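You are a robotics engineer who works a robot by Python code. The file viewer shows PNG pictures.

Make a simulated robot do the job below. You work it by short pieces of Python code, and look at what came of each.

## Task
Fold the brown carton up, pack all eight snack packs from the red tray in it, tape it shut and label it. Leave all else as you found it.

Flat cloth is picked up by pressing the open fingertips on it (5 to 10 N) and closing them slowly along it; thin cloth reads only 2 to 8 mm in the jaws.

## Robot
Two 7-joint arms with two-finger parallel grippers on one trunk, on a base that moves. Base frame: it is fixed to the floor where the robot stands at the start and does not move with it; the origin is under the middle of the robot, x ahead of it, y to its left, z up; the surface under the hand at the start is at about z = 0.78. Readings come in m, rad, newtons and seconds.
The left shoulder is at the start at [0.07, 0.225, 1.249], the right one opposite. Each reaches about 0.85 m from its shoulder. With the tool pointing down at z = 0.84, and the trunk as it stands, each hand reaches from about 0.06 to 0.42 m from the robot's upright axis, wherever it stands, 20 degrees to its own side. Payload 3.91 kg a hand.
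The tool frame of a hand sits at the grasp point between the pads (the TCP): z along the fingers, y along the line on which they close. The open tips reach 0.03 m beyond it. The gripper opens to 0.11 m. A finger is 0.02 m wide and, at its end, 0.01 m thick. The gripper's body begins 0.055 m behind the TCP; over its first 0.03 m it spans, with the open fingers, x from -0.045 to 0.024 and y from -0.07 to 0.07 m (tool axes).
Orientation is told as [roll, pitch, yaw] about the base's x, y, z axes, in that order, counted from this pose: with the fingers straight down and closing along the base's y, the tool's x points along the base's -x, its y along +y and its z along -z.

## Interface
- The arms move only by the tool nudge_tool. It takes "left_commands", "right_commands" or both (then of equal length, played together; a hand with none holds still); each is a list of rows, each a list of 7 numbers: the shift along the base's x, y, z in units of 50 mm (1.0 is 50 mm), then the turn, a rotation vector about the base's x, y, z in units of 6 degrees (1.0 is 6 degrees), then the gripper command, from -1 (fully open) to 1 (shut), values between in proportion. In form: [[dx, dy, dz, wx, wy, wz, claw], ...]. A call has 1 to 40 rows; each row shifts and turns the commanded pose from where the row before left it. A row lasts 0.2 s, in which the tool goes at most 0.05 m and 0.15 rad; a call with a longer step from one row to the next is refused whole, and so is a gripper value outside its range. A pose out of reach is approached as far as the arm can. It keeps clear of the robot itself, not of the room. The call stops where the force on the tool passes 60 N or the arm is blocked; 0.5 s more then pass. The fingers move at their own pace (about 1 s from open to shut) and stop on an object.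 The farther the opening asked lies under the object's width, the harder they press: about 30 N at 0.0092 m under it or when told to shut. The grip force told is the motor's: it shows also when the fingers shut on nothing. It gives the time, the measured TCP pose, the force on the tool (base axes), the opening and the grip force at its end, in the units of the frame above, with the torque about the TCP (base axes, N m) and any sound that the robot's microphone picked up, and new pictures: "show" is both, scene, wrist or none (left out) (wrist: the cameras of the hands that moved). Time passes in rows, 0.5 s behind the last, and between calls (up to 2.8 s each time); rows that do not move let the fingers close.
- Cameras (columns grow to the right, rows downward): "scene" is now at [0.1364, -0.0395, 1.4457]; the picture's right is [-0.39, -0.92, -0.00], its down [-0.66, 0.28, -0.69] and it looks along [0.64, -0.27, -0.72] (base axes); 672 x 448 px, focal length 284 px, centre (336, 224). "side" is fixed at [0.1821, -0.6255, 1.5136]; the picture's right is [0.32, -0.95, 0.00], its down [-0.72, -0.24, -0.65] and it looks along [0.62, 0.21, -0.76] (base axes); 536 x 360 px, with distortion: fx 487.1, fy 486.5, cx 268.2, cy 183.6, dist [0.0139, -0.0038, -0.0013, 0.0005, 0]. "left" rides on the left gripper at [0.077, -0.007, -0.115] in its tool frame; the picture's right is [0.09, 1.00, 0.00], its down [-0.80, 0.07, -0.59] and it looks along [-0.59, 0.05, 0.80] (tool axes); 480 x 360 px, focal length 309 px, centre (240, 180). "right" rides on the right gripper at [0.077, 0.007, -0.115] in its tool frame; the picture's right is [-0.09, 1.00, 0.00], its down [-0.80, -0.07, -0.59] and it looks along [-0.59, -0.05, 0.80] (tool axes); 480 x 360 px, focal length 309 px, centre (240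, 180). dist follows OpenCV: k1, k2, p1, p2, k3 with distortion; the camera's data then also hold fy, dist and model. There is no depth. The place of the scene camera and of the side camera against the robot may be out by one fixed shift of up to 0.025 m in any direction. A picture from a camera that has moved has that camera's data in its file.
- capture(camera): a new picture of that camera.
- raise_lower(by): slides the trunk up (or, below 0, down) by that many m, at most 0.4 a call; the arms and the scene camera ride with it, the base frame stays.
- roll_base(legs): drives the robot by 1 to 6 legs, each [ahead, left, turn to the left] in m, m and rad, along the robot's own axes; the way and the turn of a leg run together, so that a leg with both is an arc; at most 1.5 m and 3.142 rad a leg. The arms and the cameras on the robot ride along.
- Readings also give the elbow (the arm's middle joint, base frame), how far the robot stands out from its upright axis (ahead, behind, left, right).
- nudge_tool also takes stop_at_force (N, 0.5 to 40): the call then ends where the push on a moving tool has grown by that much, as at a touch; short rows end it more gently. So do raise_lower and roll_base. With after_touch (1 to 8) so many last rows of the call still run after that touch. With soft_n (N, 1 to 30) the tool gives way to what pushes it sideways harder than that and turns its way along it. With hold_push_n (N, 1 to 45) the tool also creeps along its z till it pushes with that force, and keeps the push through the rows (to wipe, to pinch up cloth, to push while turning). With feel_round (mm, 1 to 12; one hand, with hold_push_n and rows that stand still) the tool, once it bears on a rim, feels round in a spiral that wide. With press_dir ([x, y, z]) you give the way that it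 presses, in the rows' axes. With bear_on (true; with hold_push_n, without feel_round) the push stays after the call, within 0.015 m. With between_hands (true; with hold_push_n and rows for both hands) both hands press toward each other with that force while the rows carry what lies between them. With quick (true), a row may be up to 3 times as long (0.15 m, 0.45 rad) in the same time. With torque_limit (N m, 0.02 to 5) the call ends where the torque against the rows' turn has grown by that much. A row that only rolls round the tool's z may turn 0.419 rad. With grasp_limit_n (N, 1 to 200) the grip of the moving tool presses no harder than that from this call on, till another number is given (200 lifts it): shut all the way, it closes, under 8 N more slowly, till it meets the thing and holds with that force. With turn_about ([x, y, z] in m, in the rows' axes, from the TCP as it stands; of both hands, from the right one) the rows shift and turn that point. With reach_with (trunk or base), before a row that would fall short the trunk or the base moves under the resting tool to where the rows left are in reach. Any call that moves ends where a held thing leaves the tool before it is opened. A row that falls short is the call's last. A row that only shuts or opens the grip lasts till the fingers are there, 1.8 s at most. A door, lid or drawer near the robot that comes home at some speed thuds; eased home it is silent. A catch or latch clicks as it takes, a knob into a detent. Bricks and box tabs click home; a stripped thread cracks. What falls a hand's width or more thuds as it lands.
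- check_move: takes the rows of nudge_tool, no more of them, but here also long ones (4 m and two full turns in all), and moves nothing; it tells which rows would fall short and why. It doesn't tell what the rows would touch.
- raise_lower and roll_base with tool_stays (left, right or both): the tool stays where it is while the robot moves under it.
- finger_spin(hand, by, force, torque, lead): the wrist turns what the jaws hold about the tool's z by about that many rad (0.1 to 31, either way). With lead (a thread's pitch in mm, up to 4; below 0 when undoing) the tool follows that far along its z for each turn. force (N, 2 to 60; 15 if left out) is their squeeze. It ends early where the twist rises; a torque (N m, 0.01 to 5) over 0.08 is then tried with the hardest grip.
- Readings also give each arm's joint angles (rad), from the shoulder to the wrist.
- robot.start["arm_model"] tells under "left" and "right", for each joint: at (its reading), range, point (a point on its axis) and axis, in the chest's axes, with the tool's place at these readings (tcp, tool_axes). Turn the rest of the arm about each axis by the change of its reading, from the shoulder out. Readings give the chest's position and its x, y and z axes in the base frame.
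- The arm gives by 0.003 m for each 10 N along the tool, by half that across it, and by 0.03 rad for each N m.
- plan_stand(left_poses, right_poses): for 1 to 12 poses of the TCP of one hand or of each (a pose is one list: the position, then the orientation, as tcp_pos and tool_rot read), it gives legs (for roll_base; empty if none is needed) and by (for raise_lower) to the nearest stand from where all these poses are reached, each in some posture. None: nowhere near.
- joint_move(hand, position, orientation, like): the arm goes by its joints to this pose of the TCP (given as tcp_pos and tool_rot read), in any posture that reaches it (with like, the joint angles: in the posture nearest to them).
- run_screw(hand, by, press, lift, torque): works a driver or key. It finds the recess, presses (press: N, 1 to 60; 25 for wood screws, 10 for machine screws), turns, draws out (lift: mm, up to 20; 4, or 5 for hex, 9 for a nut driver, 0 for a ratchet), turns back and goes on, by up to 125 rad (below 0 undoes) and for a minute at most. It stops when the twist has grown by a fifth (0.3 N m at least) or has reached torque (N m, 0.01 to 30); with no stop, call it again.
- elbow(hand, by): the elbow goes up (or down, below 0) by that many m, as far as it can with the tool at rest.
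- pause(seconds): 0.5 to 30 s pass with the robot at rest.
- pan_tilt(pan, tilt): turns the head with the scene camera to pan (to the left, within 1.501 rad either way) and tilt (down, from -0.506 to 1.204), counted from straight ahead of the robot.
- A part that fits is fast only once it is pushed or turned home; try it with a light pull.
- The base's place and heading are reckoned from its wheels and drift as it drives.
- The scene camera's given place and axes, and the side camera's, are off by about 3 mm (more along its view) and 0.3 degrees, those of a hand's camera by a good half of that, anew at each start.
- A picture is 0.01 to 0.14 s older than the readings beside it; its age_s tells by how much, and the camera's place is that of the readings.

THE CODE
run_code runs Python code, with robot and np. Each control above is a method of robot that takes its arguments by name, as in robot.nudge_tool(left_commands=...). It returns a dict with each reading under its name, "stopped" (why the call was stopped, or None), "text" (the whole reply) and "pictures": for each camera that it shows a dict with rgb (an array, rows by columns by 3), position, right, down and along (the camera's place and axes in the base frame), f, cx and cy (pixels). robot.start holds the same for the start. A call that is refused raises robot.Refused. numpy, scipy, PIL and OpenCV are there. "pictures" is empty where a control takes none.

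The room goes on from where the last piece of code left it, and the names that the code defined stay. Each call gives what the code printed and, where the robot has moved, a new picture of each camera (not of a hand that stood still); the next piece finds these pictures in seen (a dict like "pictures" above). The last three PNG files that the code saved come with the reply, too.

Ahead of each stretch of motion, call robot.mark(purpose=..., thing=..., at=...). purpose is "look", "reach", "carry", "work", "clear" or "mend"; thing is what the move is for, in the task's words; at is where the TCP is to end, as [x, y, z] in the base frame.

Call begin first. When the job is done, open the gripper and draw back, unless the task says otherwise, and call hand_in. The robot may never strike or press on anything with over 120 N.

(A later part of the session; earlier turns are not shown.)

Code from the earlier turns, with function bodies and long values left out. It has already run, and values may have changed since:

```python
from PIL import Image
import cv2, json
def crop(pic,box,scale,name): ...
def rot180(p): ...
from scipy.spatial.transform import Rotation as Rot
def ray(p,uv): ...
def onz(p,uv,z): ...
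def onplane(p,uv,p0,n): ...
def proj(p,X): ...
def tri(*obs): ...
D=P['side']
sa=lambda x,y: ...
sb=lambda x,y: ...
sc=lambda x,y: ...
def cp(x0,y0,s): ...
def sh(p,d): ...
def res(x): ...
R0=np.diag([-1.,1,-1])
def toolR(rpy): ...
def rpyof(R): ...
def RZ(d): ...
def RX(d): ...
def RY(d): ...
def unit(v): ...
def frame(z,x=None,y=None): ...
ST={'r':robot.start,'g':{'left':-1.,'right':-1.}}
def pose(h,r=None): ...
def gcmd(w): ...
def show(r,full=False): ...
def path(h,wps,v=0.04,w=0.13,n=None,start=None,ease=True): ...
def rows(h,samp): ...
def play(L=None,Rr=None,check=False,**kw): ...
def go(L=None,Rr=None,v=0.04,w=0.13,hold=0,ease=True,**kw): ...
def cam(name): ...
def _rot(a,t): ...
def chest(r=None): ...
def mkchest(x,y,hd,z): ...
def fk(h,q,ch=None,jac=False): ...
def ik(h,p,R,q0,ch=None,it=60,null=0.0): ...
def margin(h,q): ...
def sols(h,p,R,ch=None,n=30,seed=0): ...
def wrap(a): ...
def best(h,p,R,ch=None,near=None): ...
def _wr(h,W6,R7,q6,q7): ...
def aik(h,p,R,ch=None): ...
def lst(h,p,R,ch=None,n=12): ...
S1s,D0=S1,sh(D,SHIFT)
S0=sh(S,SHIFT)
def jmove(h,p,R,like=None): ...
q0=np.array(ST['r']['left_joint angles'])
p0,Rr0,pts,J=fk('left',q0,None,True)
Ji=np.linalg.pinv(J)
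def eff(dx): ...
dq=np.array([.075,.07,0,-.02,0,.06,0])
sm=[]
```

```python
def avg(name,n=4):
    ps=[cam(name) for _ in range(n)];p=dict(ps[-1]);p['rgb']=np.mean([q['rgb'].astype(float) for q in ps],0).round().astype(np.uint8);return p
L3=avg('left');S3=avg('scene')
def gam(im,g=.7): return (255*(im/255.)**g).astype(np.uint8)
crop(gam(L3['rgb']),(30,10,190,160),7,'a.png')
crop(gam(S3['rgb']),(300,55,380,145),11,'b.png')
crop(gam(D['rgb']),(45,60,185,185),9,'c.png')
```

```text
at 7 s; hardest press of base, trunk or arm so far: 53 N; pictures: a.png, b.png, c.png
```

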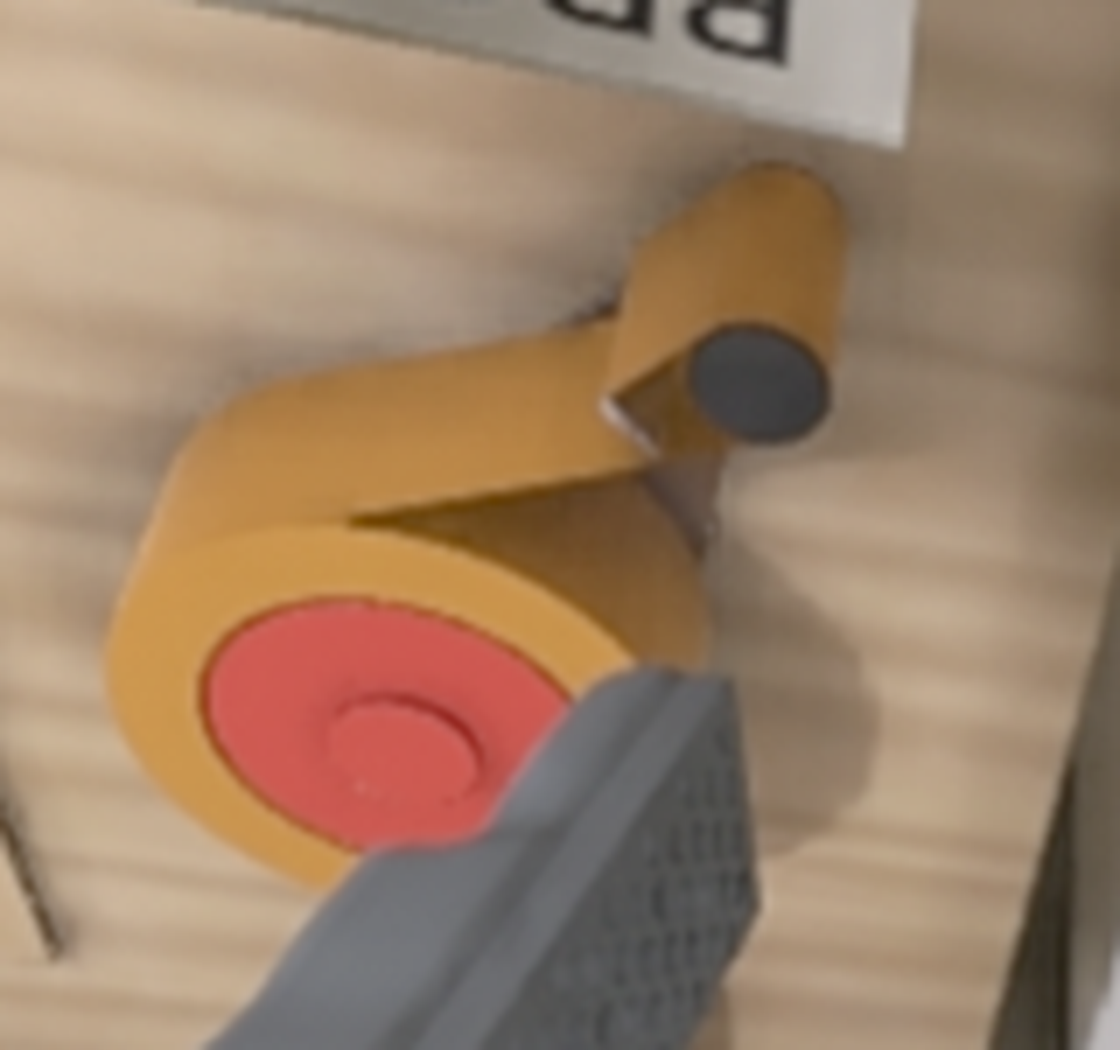

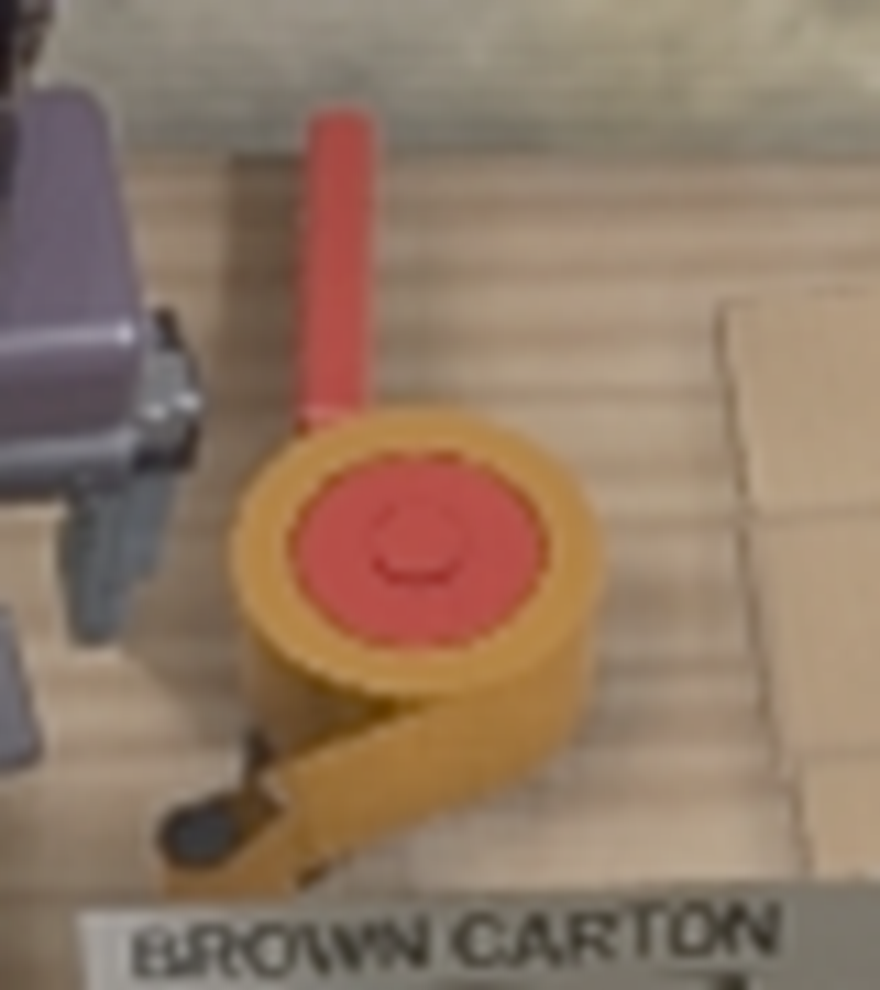

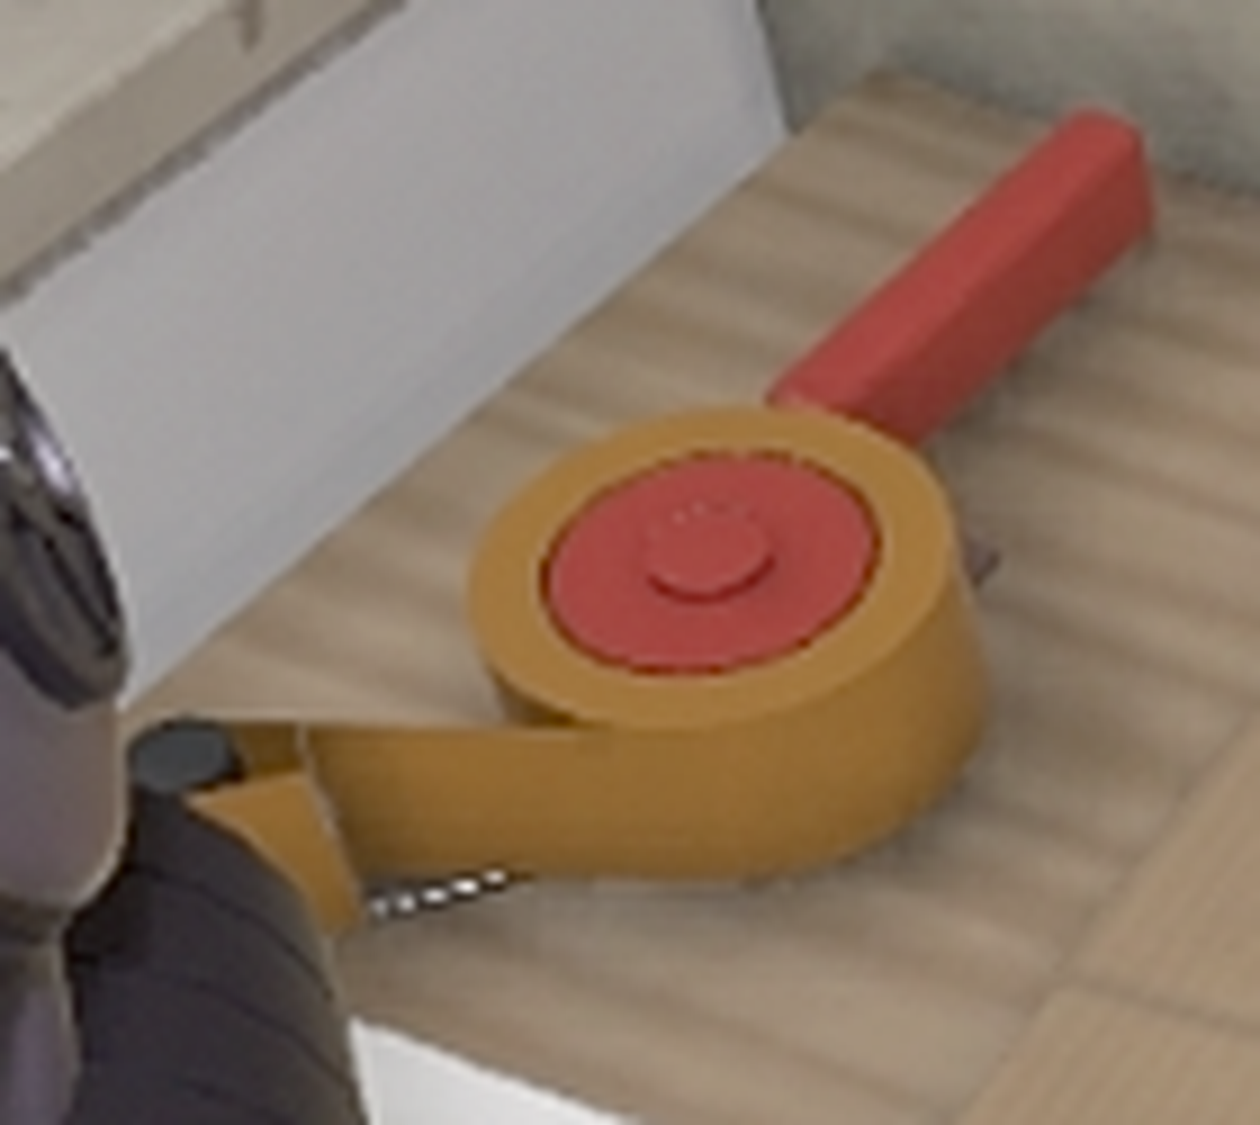

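```python
a=cp(30,10,7);b=cp(300,55,11);c=cp(45,60,9)
for k,o in {'hub':[(L3,a(405,752)),(S3,b(420,542)),(D0,c(710,548))],'roller':[(L3,a(758,384)),(S3,b(200,835)),(D0,c(183,757))],'blade tip':[(L3,a(603,403)),(D0,c(303,772))],'blade root':[(L3,a(662,455)),(D0,c(298,725))],'handle end':[(S3,b(342,112)),(D0,c(1112,120))],'handle root':[(S3,b(332,418)),(D0,c(808,405))],'card TL':[(L3,a(903,148)),(S3,b(80,912))]}.items(): print(k,*tri(*o))
def projN(p,X):
    X=X-p['position'];z=X@p['along'];x=X@p['right']/z;y=X@p['down']/z
    if 'dist' in p:
        k1,k2,p1,p2,k3=p['dist']; r2=x*x+y*y; g=1+k1*r2+k2*r2*r2
        x,y=x*g+2*p1*x*y+p2*(r2+2*x*x), y*g+p1*(r2+2*y*y)+2*p2*x*y
    return p['cx']+p['f']*x,p['cy']+p.get('fy',p['f'])*y
def rect(p,O,ex,ey,xr,yr,res=.0005,grid=.02,g=.75):
    """picture of the plane O+a*ex+b*ey; a to the right, b up"""
    A,B=np.meshgrid(np.arange(xr[0],xr[1],res),np.arange(yr[1],yr[0],-res))
    X=np.array(O,float)+A[...,None]*np.array(ex,float)+B[...,None]*np.array(ey,float)
    u,v=projN(p,X);im=cv2.remap(gam(p['rgb'],g),u.astype(np.float32),v.astype(np.float32),cv2.INTER_CUBIC)
    if grid:
        ov=im.copy()
        for t in np.arange(np.ceil(xr[0]/grid)*grid,xr[1],grid):
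            x=int(round((t-xr[0])/res));cv2.line(ov,(x,0),(x,im.shape[0]),(0,255,255),1);cv2.putText(im,'%d'%round(t*100),(x+1,12),0,.4,(0,0,255),1)
        for t in np.arange(np.ceil(yr[0]/grid)*grid,yr[1],grid):
            y=int(round((yr[1]-t)/res));cv2.line(ov,(0,y),(im.shape[1],y),(0,255,255),1);cv2.putText(im,'%d'%round(t*100),(0,y-2),0,.4,(0,0,255),1)
        im=cv2.addWeighted(im,.75,ov,.25,0)
    return im
def top(p,z,xr,yr,**k): return rect(p,[0,0,z],[0,-1,0],[1,0,0],(-yr[1],-yr[0]),xr,**k)
def save(name,*ims,ax=1):
    if ax==1:
        H=max(i.shape[0] for i in ims);ims=[np.pad(i,((0,H-i.shape[0]),(0,4),(0,0))) for i in ims]
    else:
        H=max(i.shape[1] for i in ims);ims=[np.pad(i,((0,4),(0,H-i.shape[1]),(0,0))) for i in ims]
    Image.fromarray(np.concatenate(ims,ax)).save(name)
save('a.png',*[top(p,.834,(.64,1.0),(-.2,.0),res=.0004) for p in (L3,S3,D0)])
```

```text
hub [ 0.7903 -0.1088  0.8325] [0.004, 0.0039, 0.0018]
roller [ 0.6971 -0.0327  0.8307] [0.0042, 0.0038, 0.0014]
blade tip [ 0.7042 -0.0564  0.8277] [0.0009, 0.0009]
blade root [ 0.7153 -0.0478  0.8277] [0.0018, 0.0018]
handle end [ 0.9744 -0.1164  0.8242] [0.0004, 0.0004]
handle root [ 0.8538 -0.0957  0.8216] [0.0003, 0.0003]
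card TL [0.5787 0.0024 0.952 ] [0.0036, 0.0036]
at 7 s; hardest press of base, trunk or arm so far: 53 N; pictures: a.png
```

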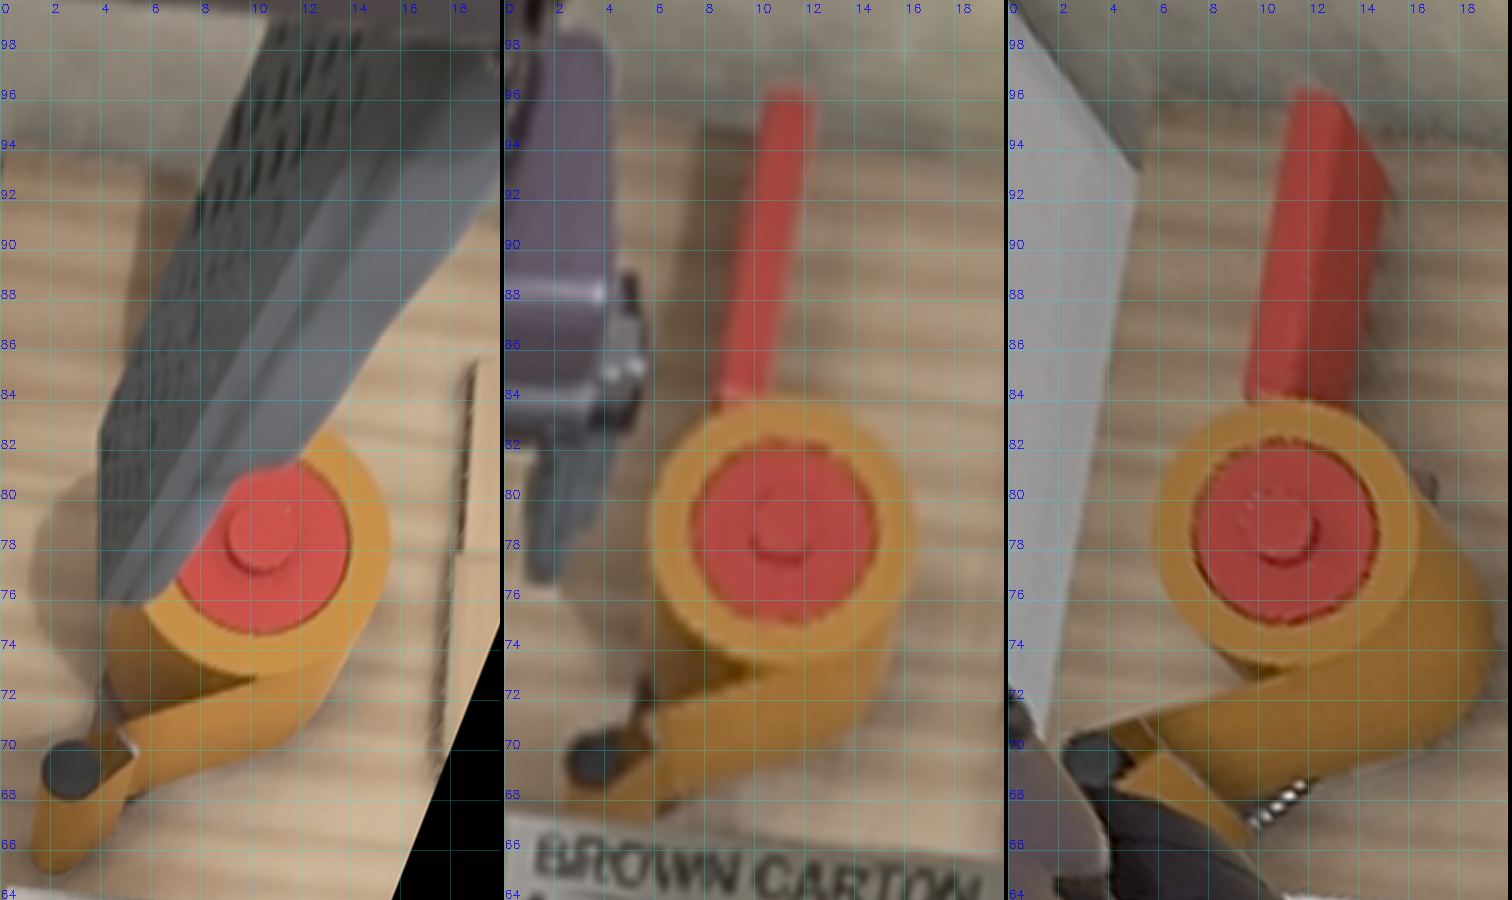

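```python
TH=np.radians(-10.5);EU=np.array([np.cos(TH),np.sin(TH),0]);EV=np.array([-np.sin(TH),np.cos(TH),0]);RT=RZ(np.degrees(TH))
def W(u,v,z): return u*EU+v*EV+np.array([0,0,z])
def UV(X): X=np.array(X);return np.array([X@EU,X@EV,X[2]])
def ttop(p,z,ur,vr,**k): return rect(p,[0,0,z],-EV,EU,(-vr[1],-vr[0]),ur,**k)
save('a.png',ttop(S3,.78,(.3,1.08),(-.95,.3),res=.001,grid=.05))
save('b.png',ttop(D0,.78,(.4,1.08),(-.95,.3),res=.001,grid=.05))
crop(gam(S0['rgb'],.55),(230,300,480,448),5.5,'c.png')
```

```text
at 7 s; hardest press of base, trunk or arm so far: 53 N; pictures: a.png, b.png, c.png
```

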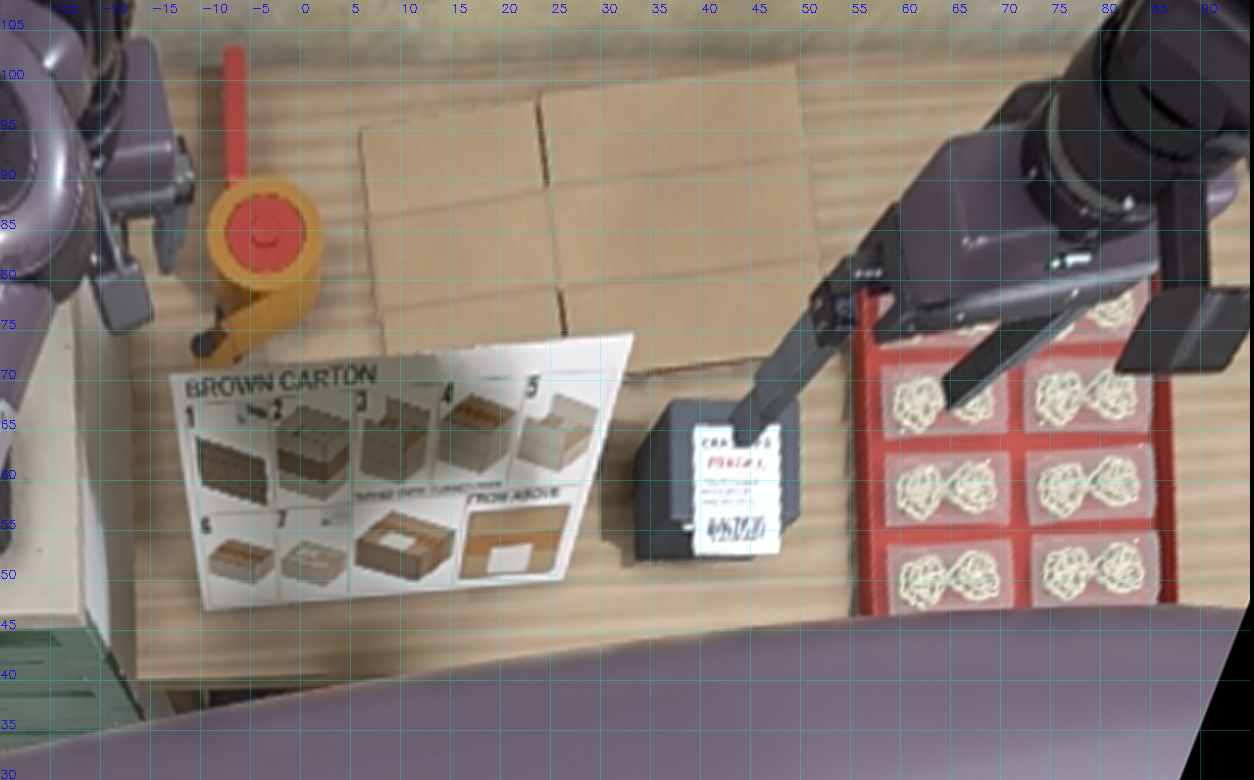

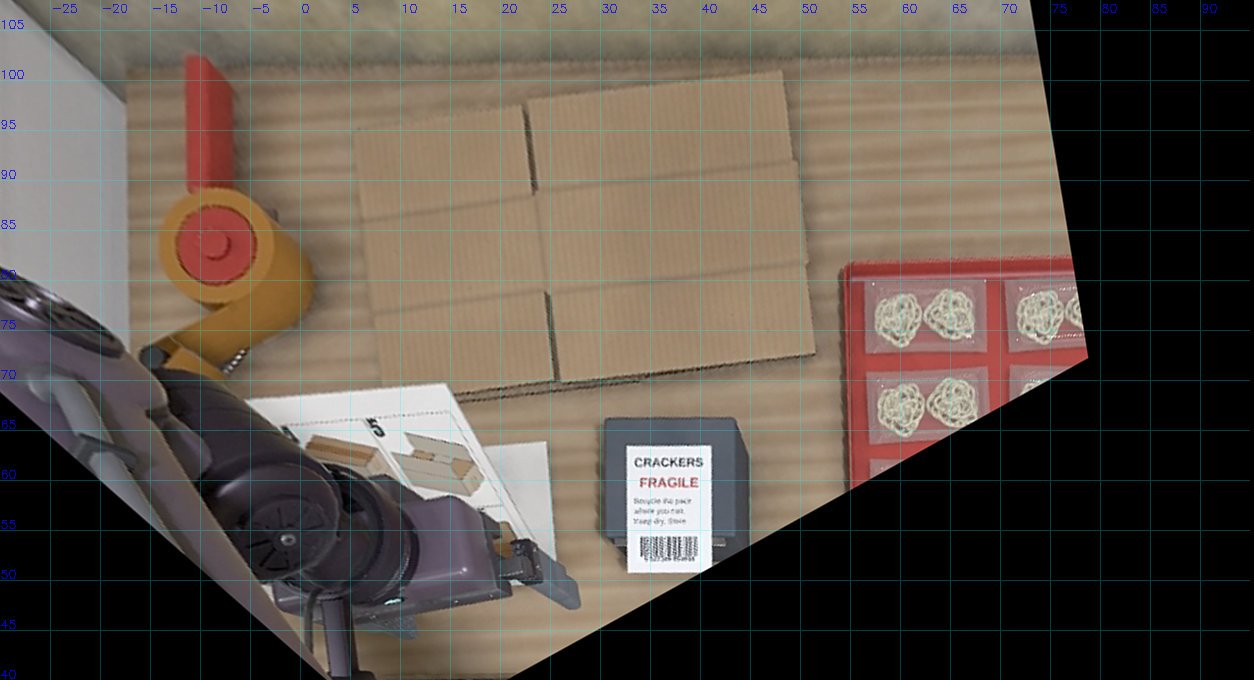

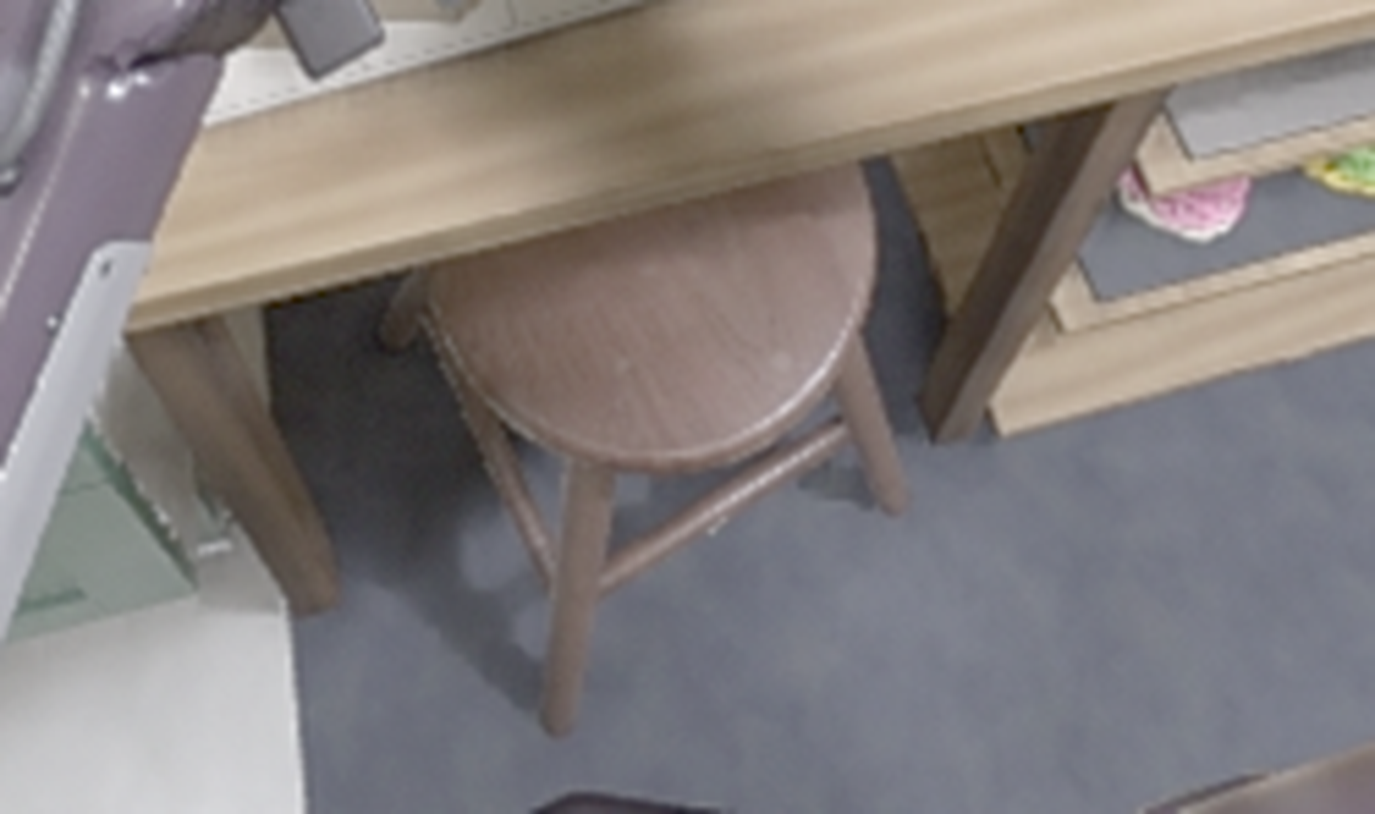

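```python
tp=[0.37,-0.40,1.12];tR=RZ(80)@R0
go(Rr=[(tp,tR)],check=True)
robot.mark(purpose='look',thing='room between the base and the stool',at=tp)
r=go(Rr=[(tp,tR)])
R4=avg('right');crop(gam(R4['rgb'],.6),(0,0,480,230),3,'a.png')
save('b.png',ttop(R4,0.0,(-.5,.8),(-.5,.7),res=.0015,grid=.1,g=.6),ttop(R4,0.25,(-.5,.8),(-.5,.5),res=.0015,grid=.1,g=.6))
```

```text
every row is in reach
t 9.8 stopped None base [0.0001, 0.001, 0.0] chest z 1.3921
  left [0.5565, 0.049, 1.0909] rpy [  7.4 -18.4   3.2] F [0.4, 0.0, 0.7] T [0.03, -0.05, -0.03] w 0.1099 gf 0.1 
     q [0.522, 0.044, -0.635, 1.588, 0.161, -1.822, 0.508] el [0.2321, 0.227, 1.1377]
  right [0.3706, -0.4016, 1.1204] rpy [ 0.  -0.2 80.2] F [0.3, 0.3, 0.1] T [0.03, 0.02, 0.02] w 0.1098 gf 0.0 
     q [-0.332, 2.047, 0.014, 2.063, -1.054, 0.237, 0.81] el [0.1351, -0.4917, 1.5107]
   right joints allow a turn about the tool's z of : [2.269, -4.014]
   hardest press of base, trunk or arm so far : 53 N
   stops so far : 2
  err right [ 0.6 -1.6  0.4] mm 0.3 deg
at 10 s; hardest press of base, trunk or arm so far: 53 N; pictures: scene, right, side, a.png, b.png
```

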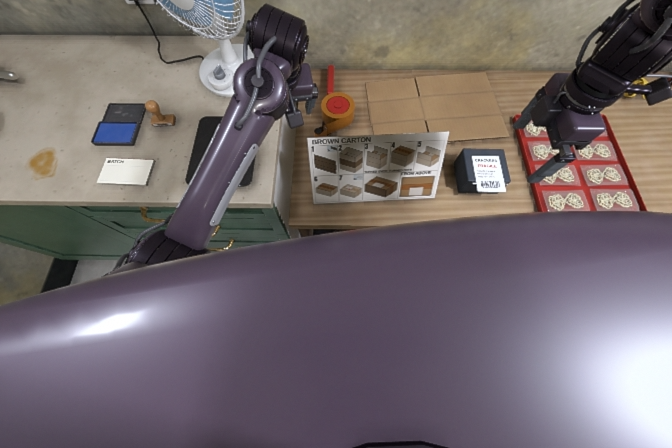

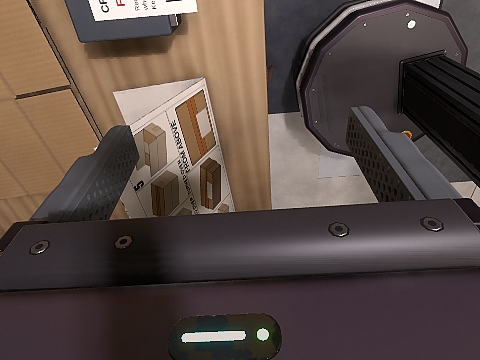

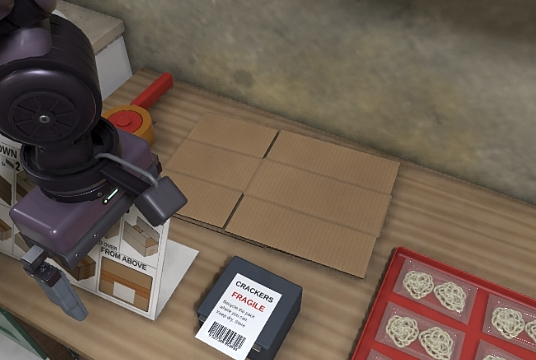

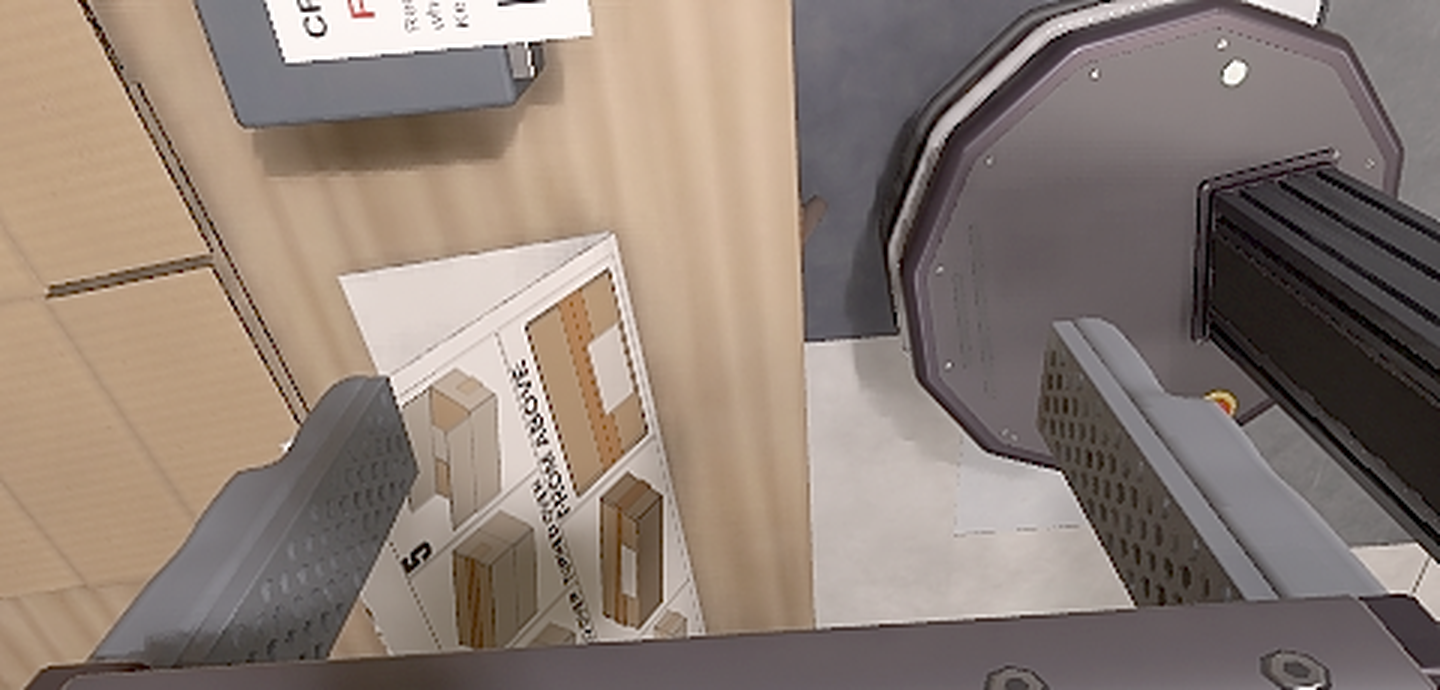

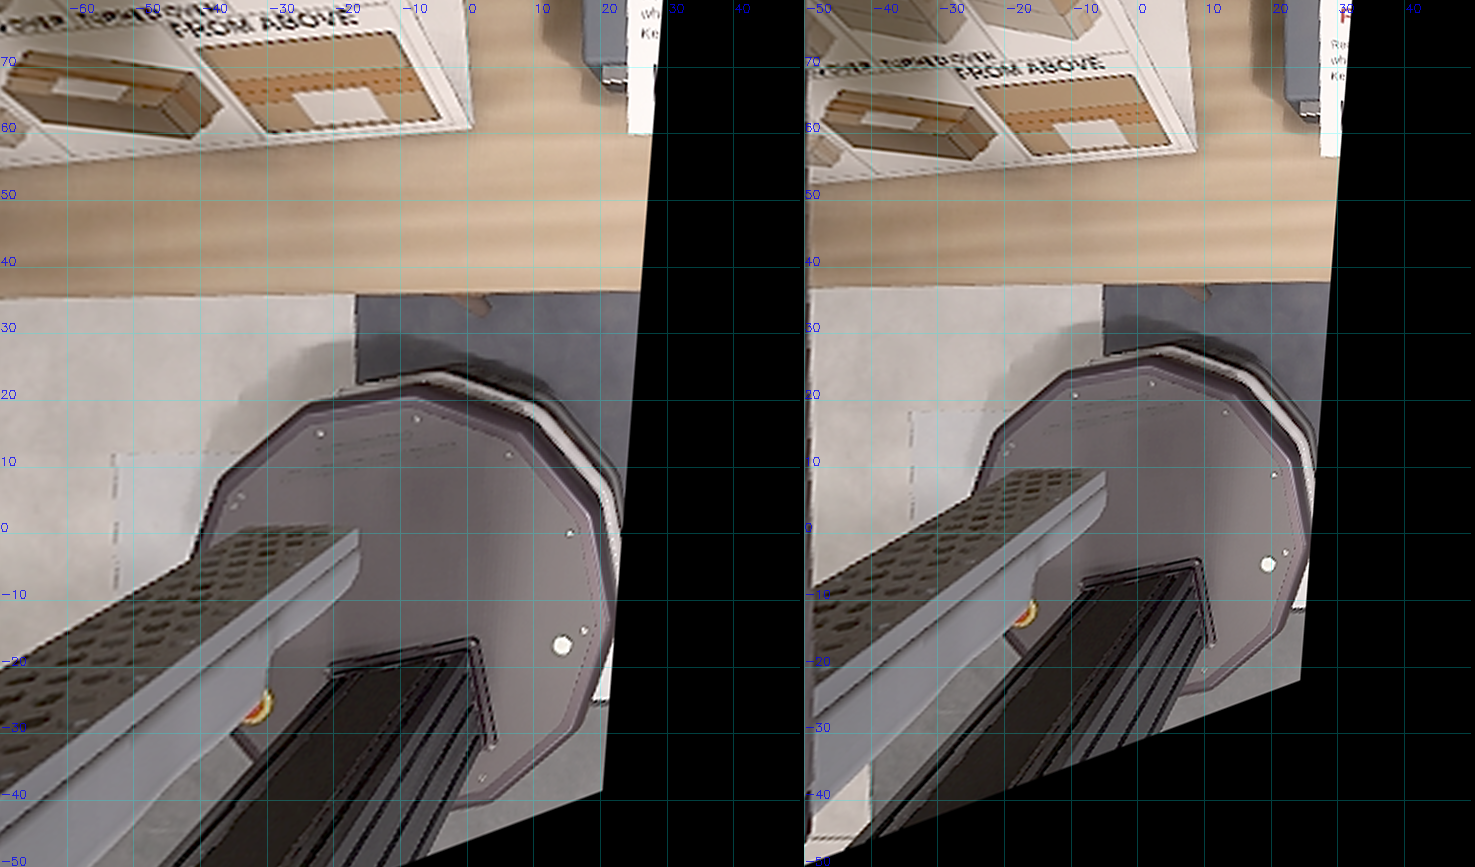

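```python
def stand(u,v,z,hd=0): 
    X=W(u,v,0);return mkchest(X[0],X[1],TH+np.radians(hd),z)
def handR(h,gam_,lam,rho=0):
    """tilt forward gam_, lean outward lam (fingers point inward); rho=0: camera outward, rho=90: camera toward the robot/below"""
    s=1 if h=='left' else -1
    R=RY(-gam_)@RX(-s*lam)@RZ(s*(rho-90))@R0
    return RT@R
print(RT.T@handR('left',0,30),RT.T@handR('right',0,30,90))
for cz in (1.15,1.25,1.35):
  ch=stand(.11,-.30,cz)
  for lam in(30,45,60,75):
    s='cz %.2f lam %d: '%(cz,lam)
    for g in(-45,-30,-15,0,15):
        R=handR('left',g,lam);p=W(.73,-.17,.915)-.03*R[:,2]
        Q,m,E=aik('left',p,R,ch);k=Q[:,5]<-.6 if len(m) else []
        s+=' g%d %4.2f/%4.2f'%(g,m.max() if len(m) else 0,m[k].max() if np.any(k) else 0)
    print(s)
```

```text
[[-0.     1.     0.   ]
 [ 0.866  0.    -0.5  ]
 [-0.5   -0.    -0.866]] [[-1.    -0.    -0.   ]
 [-0.     0.866  0.5  ]
 [ 0.     0.5   -0.866]]
cz 1.15 lam 30:  g-45 0.00/0.00 g-30 0.12/0.00 g-15 0.19/0.00 g0 0.47/0.00 g15 0.62/0.00
cz 1.15 lam 45:  g-45 0.00/0.00 g-30 0.27/0.00 g-15 0.44/0.00 g0 0.61/0.00 g15 0.74/0.00
cz 1.15 lam 60:  g-45 0.23/0.00 g-30 0.45/0.00 g-15 0.63/0.00 g0 0.74/0.00 g15 0.82/0.00
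cz 1.15 lam 75:  g-45 0.46/0.00 g-30 0.58/0.00 g-15 0.69/0.00 g0 0.82/0.00 g15 0.91/0.00
cz 1.25 lam 30:  g-45 0.00/0.00 g-30 0.00/0.00 g-15 0.23/0.14 g0 0.57/0.00 g15 0.69/0.00
cz 1.25 lam 45:  g-45 0.00/0.00 g-30 0.00/0.00 g-15 0.41/0.13 g0 0.68/0.00 g15 0.78/0.00
cz 1.25 lam 60:  g-45 0.00/0.00 g-30 0.30/0.13 g-15 0.55/0.13 g0 0.72/0.07 g15 0.85/0.00
cz 1.25 lam 75:  g-45 0.00/0.00 g-30 0.35/0.13 g-15 0.59/0.13 g0 0.70/0.14 g15 0.76/0.14
cz 1.35 lam 30:  g-45 0.00/0.00 g-30 0.00/0.00 g-15 0.13/0.13 g0 0.50/0.16 g15 0.74/0.17
cz 1.35 lam 45:  g-45 0.00/0.00 g-30 0.00/0.00 g-15 0.25/0.13 g0 0.55/0.20 g15 0.75/0.11
cz 1.35 lam 60:  g-45 0.00/0.00 g-30 0.00/0.00 g-15 0.00/0.00 g0 0.52/0.17 g15 0.67/0.18
cz 1.35 lam 75:  g-45 0.00/0.00 g-30 0.00/0.00 g-15 0.00/0.00 g0 0.00/0.00 g15 0.00/0.00
at 10 s; hardest press of base, trunk or arm so far: 53 N; pictures: none, as the robot has not moved
```

```python
import itertools
def boxpts(lo,hi,n): return np.array(list(itertools.product(*[np.linspace(a,b,k) for a,b,k in zip(lo,hi,n)])))
BODY=np.r_[boxpts([-.045,-.07,-.085],[.024,.07,-.055],[3,7,2]),boxpts([-.045,-.06,-.125],[.028,.06,-.105],[3,5,2])]
CAMP=boxpts([.066,-.028,-.150],[.108,.028,-.103],[3,3,3])
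def fingpts(w): return np.concatenate([boxpts([-.01,min(s*w/2,s*(w/2+.011)),-.055],[.01,max(s*w/2,s*(w/2+.011)),.03],[2,2,7]) for s in(1,-1)])
def armsph(h,q,w=0.0,ch=None,fingers=True):
    p,R,pts=fk(h,q,ch);o=[]
    for a,b,r0,r1,n in((pts[1],pts[3],.055,.052,6),(pts[3],pts[4],.045,.036,9)):
        for t in np.linspace(0,1,n): o.append([*(a+t*(b-a)),r0+t*(r1-r0)])
    o+=[[*pts[4],.047],[*pts[5],.054],[*(p-.145*R[:,2]),.045]]
    H=np.r_[BODY,CAMP,fingpts(w)] if fingers else np.r_[BODY,CAMP]
    return np.r_[np.array(o),np.c_[H@R.T+p,np.zeros(len(H))]]
def sdbox(X,c,half,R=np.eye(3)):
    d=np.abs((X-np.array(c))@R)-np.array(half);return np.linalg.norm(np.maximum(d,0),axis=1)+np.minimum(d.max(1),0)
cBR,cTR,cTL=UV([.4445,-.346,.78]),UV([.542,-.356,.956]),UV([.5787,.0024,.953])
e1=unit(cTL-cTR);e2=unit((cTR-cBR)-e1*np.dot(cTR-cBR,e1));CR=np.c_[e1,e2,np.cross(e1,e2)]
OBS={'card':((cBR+cTL)/2,[.181,.102,.002],CR),'counter':([.72,.68,.46],[.32,.5,.46],np.eye(3)),'wall':([1.52,0,1],[.5,3,2],np.eye(3)),
'table':([.71,-1,.39],[.31,1.17,.39],np.eye(3)),'disp':([.565,-.39,.817],[.063,.06,.038],np.eye(3)),'label':([.50,-.393,.853],[.025,.04,.002],np.eye(3)),'tray':([.62,-.70,.79],[.19,.16,.012],np.eye(3)),
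'gun':([.77,.055,.808],[.09,.075,.029],np.eye(3)),'handle':([.92,.065,.805],[.065,.011,.02],np.eye(3)),'shelf':([.92,-.6,1.40],[.13,.8,.03],np.eye(3)),'br1':([1.0,.06,1.3],[.025,.015,.09],np.eye(3)),'br2':([1.0,-.62,1.3],[.025,.015,.09],np.eye(3))}
def clear(sph,skip=(),extra={}):
    X=sph[:,:3]@RT;d={k:float((sdbox(X,*o)-sph[:,3]).min()) for k,o in {**OBS,**extra}.items() if k not in skip}
    k=min(d,key=d.get);return round(d[k],3),k
def gap(a,b): return float((np.linalg.norm(a[:,None,:3]-b[None,:,:3],axis=2)-a[:,None,3]-b[None,:,3]).min())
def track(h,poses,q0,ch=None,null=.05):
    q=np.array(q0,float);out=[]
    for p,R in poses:
        q,e,pts=ik(h,np.array(p),R,q,ch,it=30,null=0);out.append((q.copy(),e))
    return out
def report(h,poses,q0,ch=None,w=0.,skip=(),extra={},every=1):
    t=track(h,poses,q0,ch)
    for i,(q,e) in enumerate(t):
        if i%every==0 or i==len(t)-1: print('  ',h,i,q.round(2),'e%.3f m%.2f'%(e,margin(h,q)),clear(armsph(h,q,w,ch),skip,extra))
    return t
def tip(P,R): return np.array(P)-.03*R[:,2],R
ch=stand(.11,-.30,1.22)
for h,P_,g,l in(('left',W(.80,-.058,.79),25,25),('right',W(.85,-.51,.79),35,5)):
    p,R=tip(P_,handR(h,g,l));Q,m,E=aik(h,p,R,ch);o=np.argsort(E[:,2])
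    for i in o[np.linspace(0,len(o)-1,7).astype(int)]: print(h,Q[i].round(2),round(m[i],2),UV(E[i]).round(2),clear(armsph(h,Q[i],0,ch),('table',)))
```

```text
left [ 0.7  -0.05  0.66  0.9  -0.61 -1.3  -1.6 ] 0.05 [ 0.39 -0.08  1.  ] (-0.027, 'card')
left [ 0.72  0.14  0.41  0.76 -0.97 -1.08 -1.13] 0.24 [ 0.39 -0.03  1.01] (-0.018, 'gun')
left [ 0.81  0.37 -0.16  0.67 -1.12 -0.6  -0.69] 0.35 [0.4  0.03 1.04] (-0.018, 'gun')
left [ 0.96  0.53 -0.79  0.72 -1.05 -0.13 -0.32] 0.42 [0.41 0.06 1.08] (-0.018, 'gun')
left [ 1.25  0.65 -1.63  0.88 -0.7   0.3   0.2 ] 0.75 [0.42 0.09 1.14] (-0.018, 'gun')
left [ 1.45 -0.03  2.23  0.7   1.07 -0.2   2.22] 0.07 [ 0.48 -0.07  1.17] (-0.018, 'gun')
left [ 1.58  0.55 -2.5   0.99 -0.05  0.48  0.87] 0.07 [0.44 0.07 1.2 ] (-0.018, 'gun')
right [ 0.59 -0.02  0.07  1.   -0.13 -0.99 -1.53] 0.08 [ 0.36 -0.52  0.98] (0.014, 'tray')
right [ 0.62  0.12 -0.1   0.98 -0.35 -0.94 -1.18] 0.22 [ 0.37 -0.56  0.99] (0.014, 'tray')
right [ 0.71  0.29 -0.41  0.94 -0.57 -0.8  -0.73] 0.39 [ 0.38 -0.6   1.01] (0.014, 'tray')
right [ 0.91  0.44 -0.89  0.9  -0.68 -0.56 -0.27] 0.54 [ 0.41 -0.64  1.06] (0.014, 'tray')
right [ 1.13  0.5  -1.38  0.91 -0.66 -0.33  0.11] 0.6 [ 0.43 -0.65  1.11] (0.014, 'tray')
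right [ 1.37  0.47 -1.91  0.94 -0.54 -0.13  0.49] 0.57 [ 0.45 -0.65  1.16] (0.014, 'tray')
right [ 1.6   0.3  -2.55  0.99 -0.27  0.04  1.  ] 0.02 [ 0.47 -0.6   1.21] (0.014, 'tray')
at 10 s; hardest press of base, trunk or arm so far: 53 N; pictures: none, as the robot has not moved
```

```python
OBS['gun']=([.797,.037,.808],[.05,.05,.029],np.eye(3));OBS['gun2']=([.715,.07,.808],[.04,.04,.027],np.eye(3))
c0,C0=chest();chS=stand(.11,-.29,1.27)
def moved(h,ch2):
    p,R,_=fk(h,ST['r'][h+'_joint angles'],ch2);return p,R
for h,P_,g,l in(('left',W(.80,-.05,.79),22,15),('right',W(.85,-.52,.79),35,5)):
    ch=stand(.11,-.29,1.392)
    p,R=moved(h,ch);print(h,'after drive',UV(p))
    tp,tR=tip(P_+[0,0,.122+.06],handR(h,g,l))
    sm=path(h,[(tp,tR)],start=(p,R,0))
    t=report(h,[s[:2] for s in sm],ST['r'][h+'_joint angles'],ch,every=3)
    sm=path(h,[tip(P_,tR)],start=(tp-[0,0,.122],tR,0))
    t=report(h,[s[:2] for s in sm],t[-1][0],chS,every=3,skip=('table',))
```

```text
left after drive [ 0.6686 -0.2405  1.0854]
   left 0 [ 0.5   0.05 -0.6   1.59  0.13 -1.79  0.45] e0.000 m0.22 (0.119, 'card')
   left 3 [ 0.41  0.05 -0.38  1.6  -0.07 -1.61  0.06] e0.000 m0.40 (0.128, 'card')
   left 6 [ 0.39  0.   -0.12  1.52 -0.33 -1.46 -0.32] e0.000 m0.40 (0.122, 'card')
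   left 9 [ 0.47 -0.01  0.14  1.33 -0.61 -1.35 -0.66] e0.000 m0.39 (0.117, 'card')
   left 12 [ 0.65  0.09  0.26  1.   -0.84 -1.22 -0.98] e0.000 m0.49 (0.135, 'card')
   left 13 [ 0.68  0.11  0.26  0.93 -0.86 -1.19 -1.04] e0.000 m0.52 (0.131, 'gun')
   left 0 [ 0.68  0.13  0.23  0.89 -0.82 -1.15 -1.06] e0.000 m0.53 (0.024, 'gun')
   left 2 [ 0.68  0.15  0.16  0.76 -0.71 -1.01 -1.15] e0.000 m0.55 (0.013, 'gun')
right after drive [ 0.483  -0.6918  1.1176]
   right 0 [-0.42  2.06  0.09  2.04 -1.01  0.22  0.83] e0.000 m0.45 (0.249, 'shelf')
   right 3 [-0.83  2.24  0.37  1.87 -0.75  0.12  0.92] e0.000 m0.32 (0.2, 'shelf')
   right 6 [-1.12  2.44  0.52  1.62 -0.54  0.05  0.96] e0.000 m0.03 (0.164, 'shelf')
   right 9 [-1.12  2.44  0.49  1.61 -0.31 -0.05  0.9 ] e0.082 m0.03 (0.163, 'shelf')
   right 11 [-1.12  2.44  0.48  1.6  -0.23 -0.09  0.86] e0.127 m0.03 (0.157, 'shelf')
   right 0 [-1.12  2.44  0.46  1.61 -0.21 -0.1   0.86] e0.136 m0.03 (0.117, 'tray')
   right 2 [-1.12  2.44  0.51  1.64 -0.34 -0.12  0.88] e0.172 m0.03 (0.115, 'tray')
at 10 s; hardest press of base, trunk or arm so far: 53 N; pictures: none, as the robot has not moved
```

```python
def drive(u,v,hd=0,**kw):
    x,y,h=ST['r']['robot x, y, heading'];T=W(u,v,0);th=TH+np.radians(hd);dth=wrap(th-h)
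    d=RZ(-np.degrees(h))@(T-[x,y,0])
    # the leg is an arc: undo its curving
    if abs(dth)>1e-4: d=RZ(-np.degrees(dth/2))@d*(dth/2)/np.sin(dth/2)
    print('leg',d[:2],dth)
    r=show(robot.roll_base(legs=[[float(d[0]),float(d[1]),float(dth)]],**kw))
    x,y,h=r['robot x, y, heading'];print('stand',UV([x,y,0]),np.degrees(h-TH));return r
robot.mark(purpose='reach',thing='brown carton',at=W(.67,-.24,1.09).tolist())
r=drive(.105,-.29)
r=show(robot.pan_tilt(pan=0.0,tilt=0.8))
print(r['stands out'])
```

```text
leg [ 0.0781 -0.2998] -0.18325957145940475
t 12.5 stopped None base [0.0542, -0.3011, -0.181] chest z 1.3926
  left [0.6086, -0.3516, 1.0905] rpy [  7.9 -18.4  -7.1] F [0.0, -0.5, 0.5] T [0.01, 0.04, 0.0] w 0.1099 gf 0.1 
     q [0.525, 0.047, -0.644, 1.59, 0.161, -1.824, 0.513] el [0.323, -0.1229, 1.1379]
  right [0.3487, -0.7614, 1.1205] rpy [ 0.  -0.2 70. ] F [0.0, -0.2, -0.2] T [0.02, 0.01, 0.0] w 0.1098 gf 0.2 
     q [-0.335, 2.047, 0.017, 2.063, -1.054, 0.237, 0.813] el [0.0994, -0.8101, 1.5119]
   hardest press of base, trunk or arm so far : 53 N
   stops so far : 2
stand [ 0.1082 -0.2862  0.    ] 0.12946390813210037
t 13.8 stopped None base [0.0541, -0.3012, -0.181] chest z 1.3922
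  left [0.6092, -0.3502, 1.0899] rpy [  7.9 -18.4  -7.1] F [-0.1, 0.0, -0.1] T [0.02, -0.02, -0.02] w 0.1099 gf 0.0 
     q [0.524, 0.047, -0.644, 1.59, 0.161, -1.824, 0.513] el [0.323, -0.1229, 1.1379]
  right [0.3488, -0.7609, 1.1208] rpy [ 0.  -0.1 70. ] F [0.4, -0.7, 0.4] T [-0.02, -0.02, 0.0] w 0.1098 gf 0.1 
     q [-0.335, 2.047, 0.017, 2.063, -1.054, 0.237, 0.815] el [0.1001, -0.8072, 1.5157]
   hardest press of base, trunk or arm so far : 53 N
   stops so far : 2
[0.583, 0.265, 0.293, 0.571]
at 14 s; hardest press of base, trunk or arm so far: 53 N; pictures: scene, right, left, side
```

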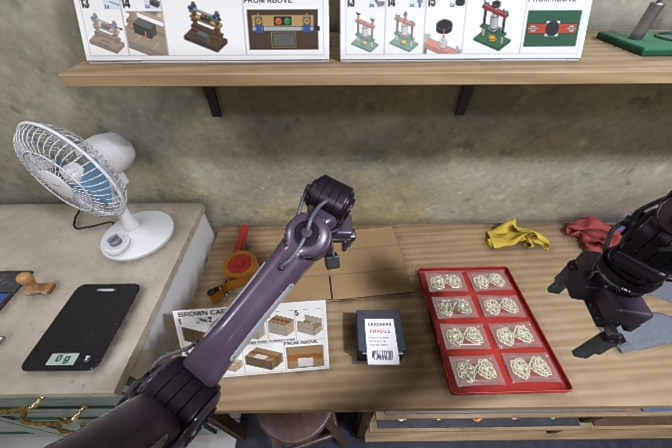

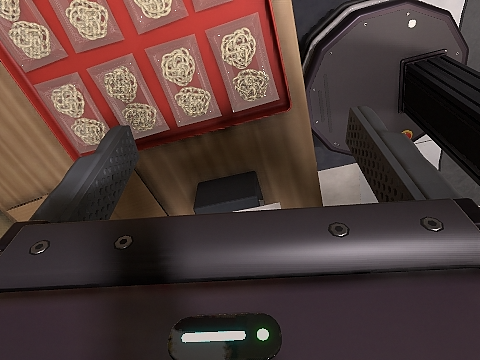

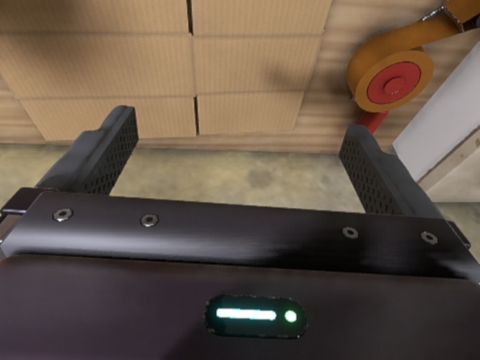

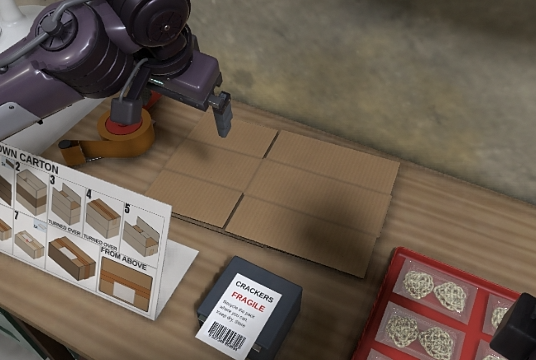

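```python
L5=avg('left');R5=avg('right');S5=avg('scene');D5=avg('side')
print(D5['position'],D0['position'])
save('a.png',ttop(L5,.788,(.64,1.03),(-.55,.14),res=.0006),ttop(D5,.788,(.64,1.03),(-.55,.14),res=.0006),ax=0)
save('b.png',ttop(R5,.79,(.42,.84),(-.9,-.52),res=.0006),ttop(S5,.79,(.42,.84),(-.9,-.52),res=.0006))
crop(gam(D5['rgb']),(140,190,400,295),5.5,'c.png')
```

```text
[ 0.1832 -0.6185  1.4976] [ 0.1831 -0.6185  1.4976]
at 14 s; hardest press of base, trunk or arm so far: 53 N; pictures: a.png, b.png, c.png
```

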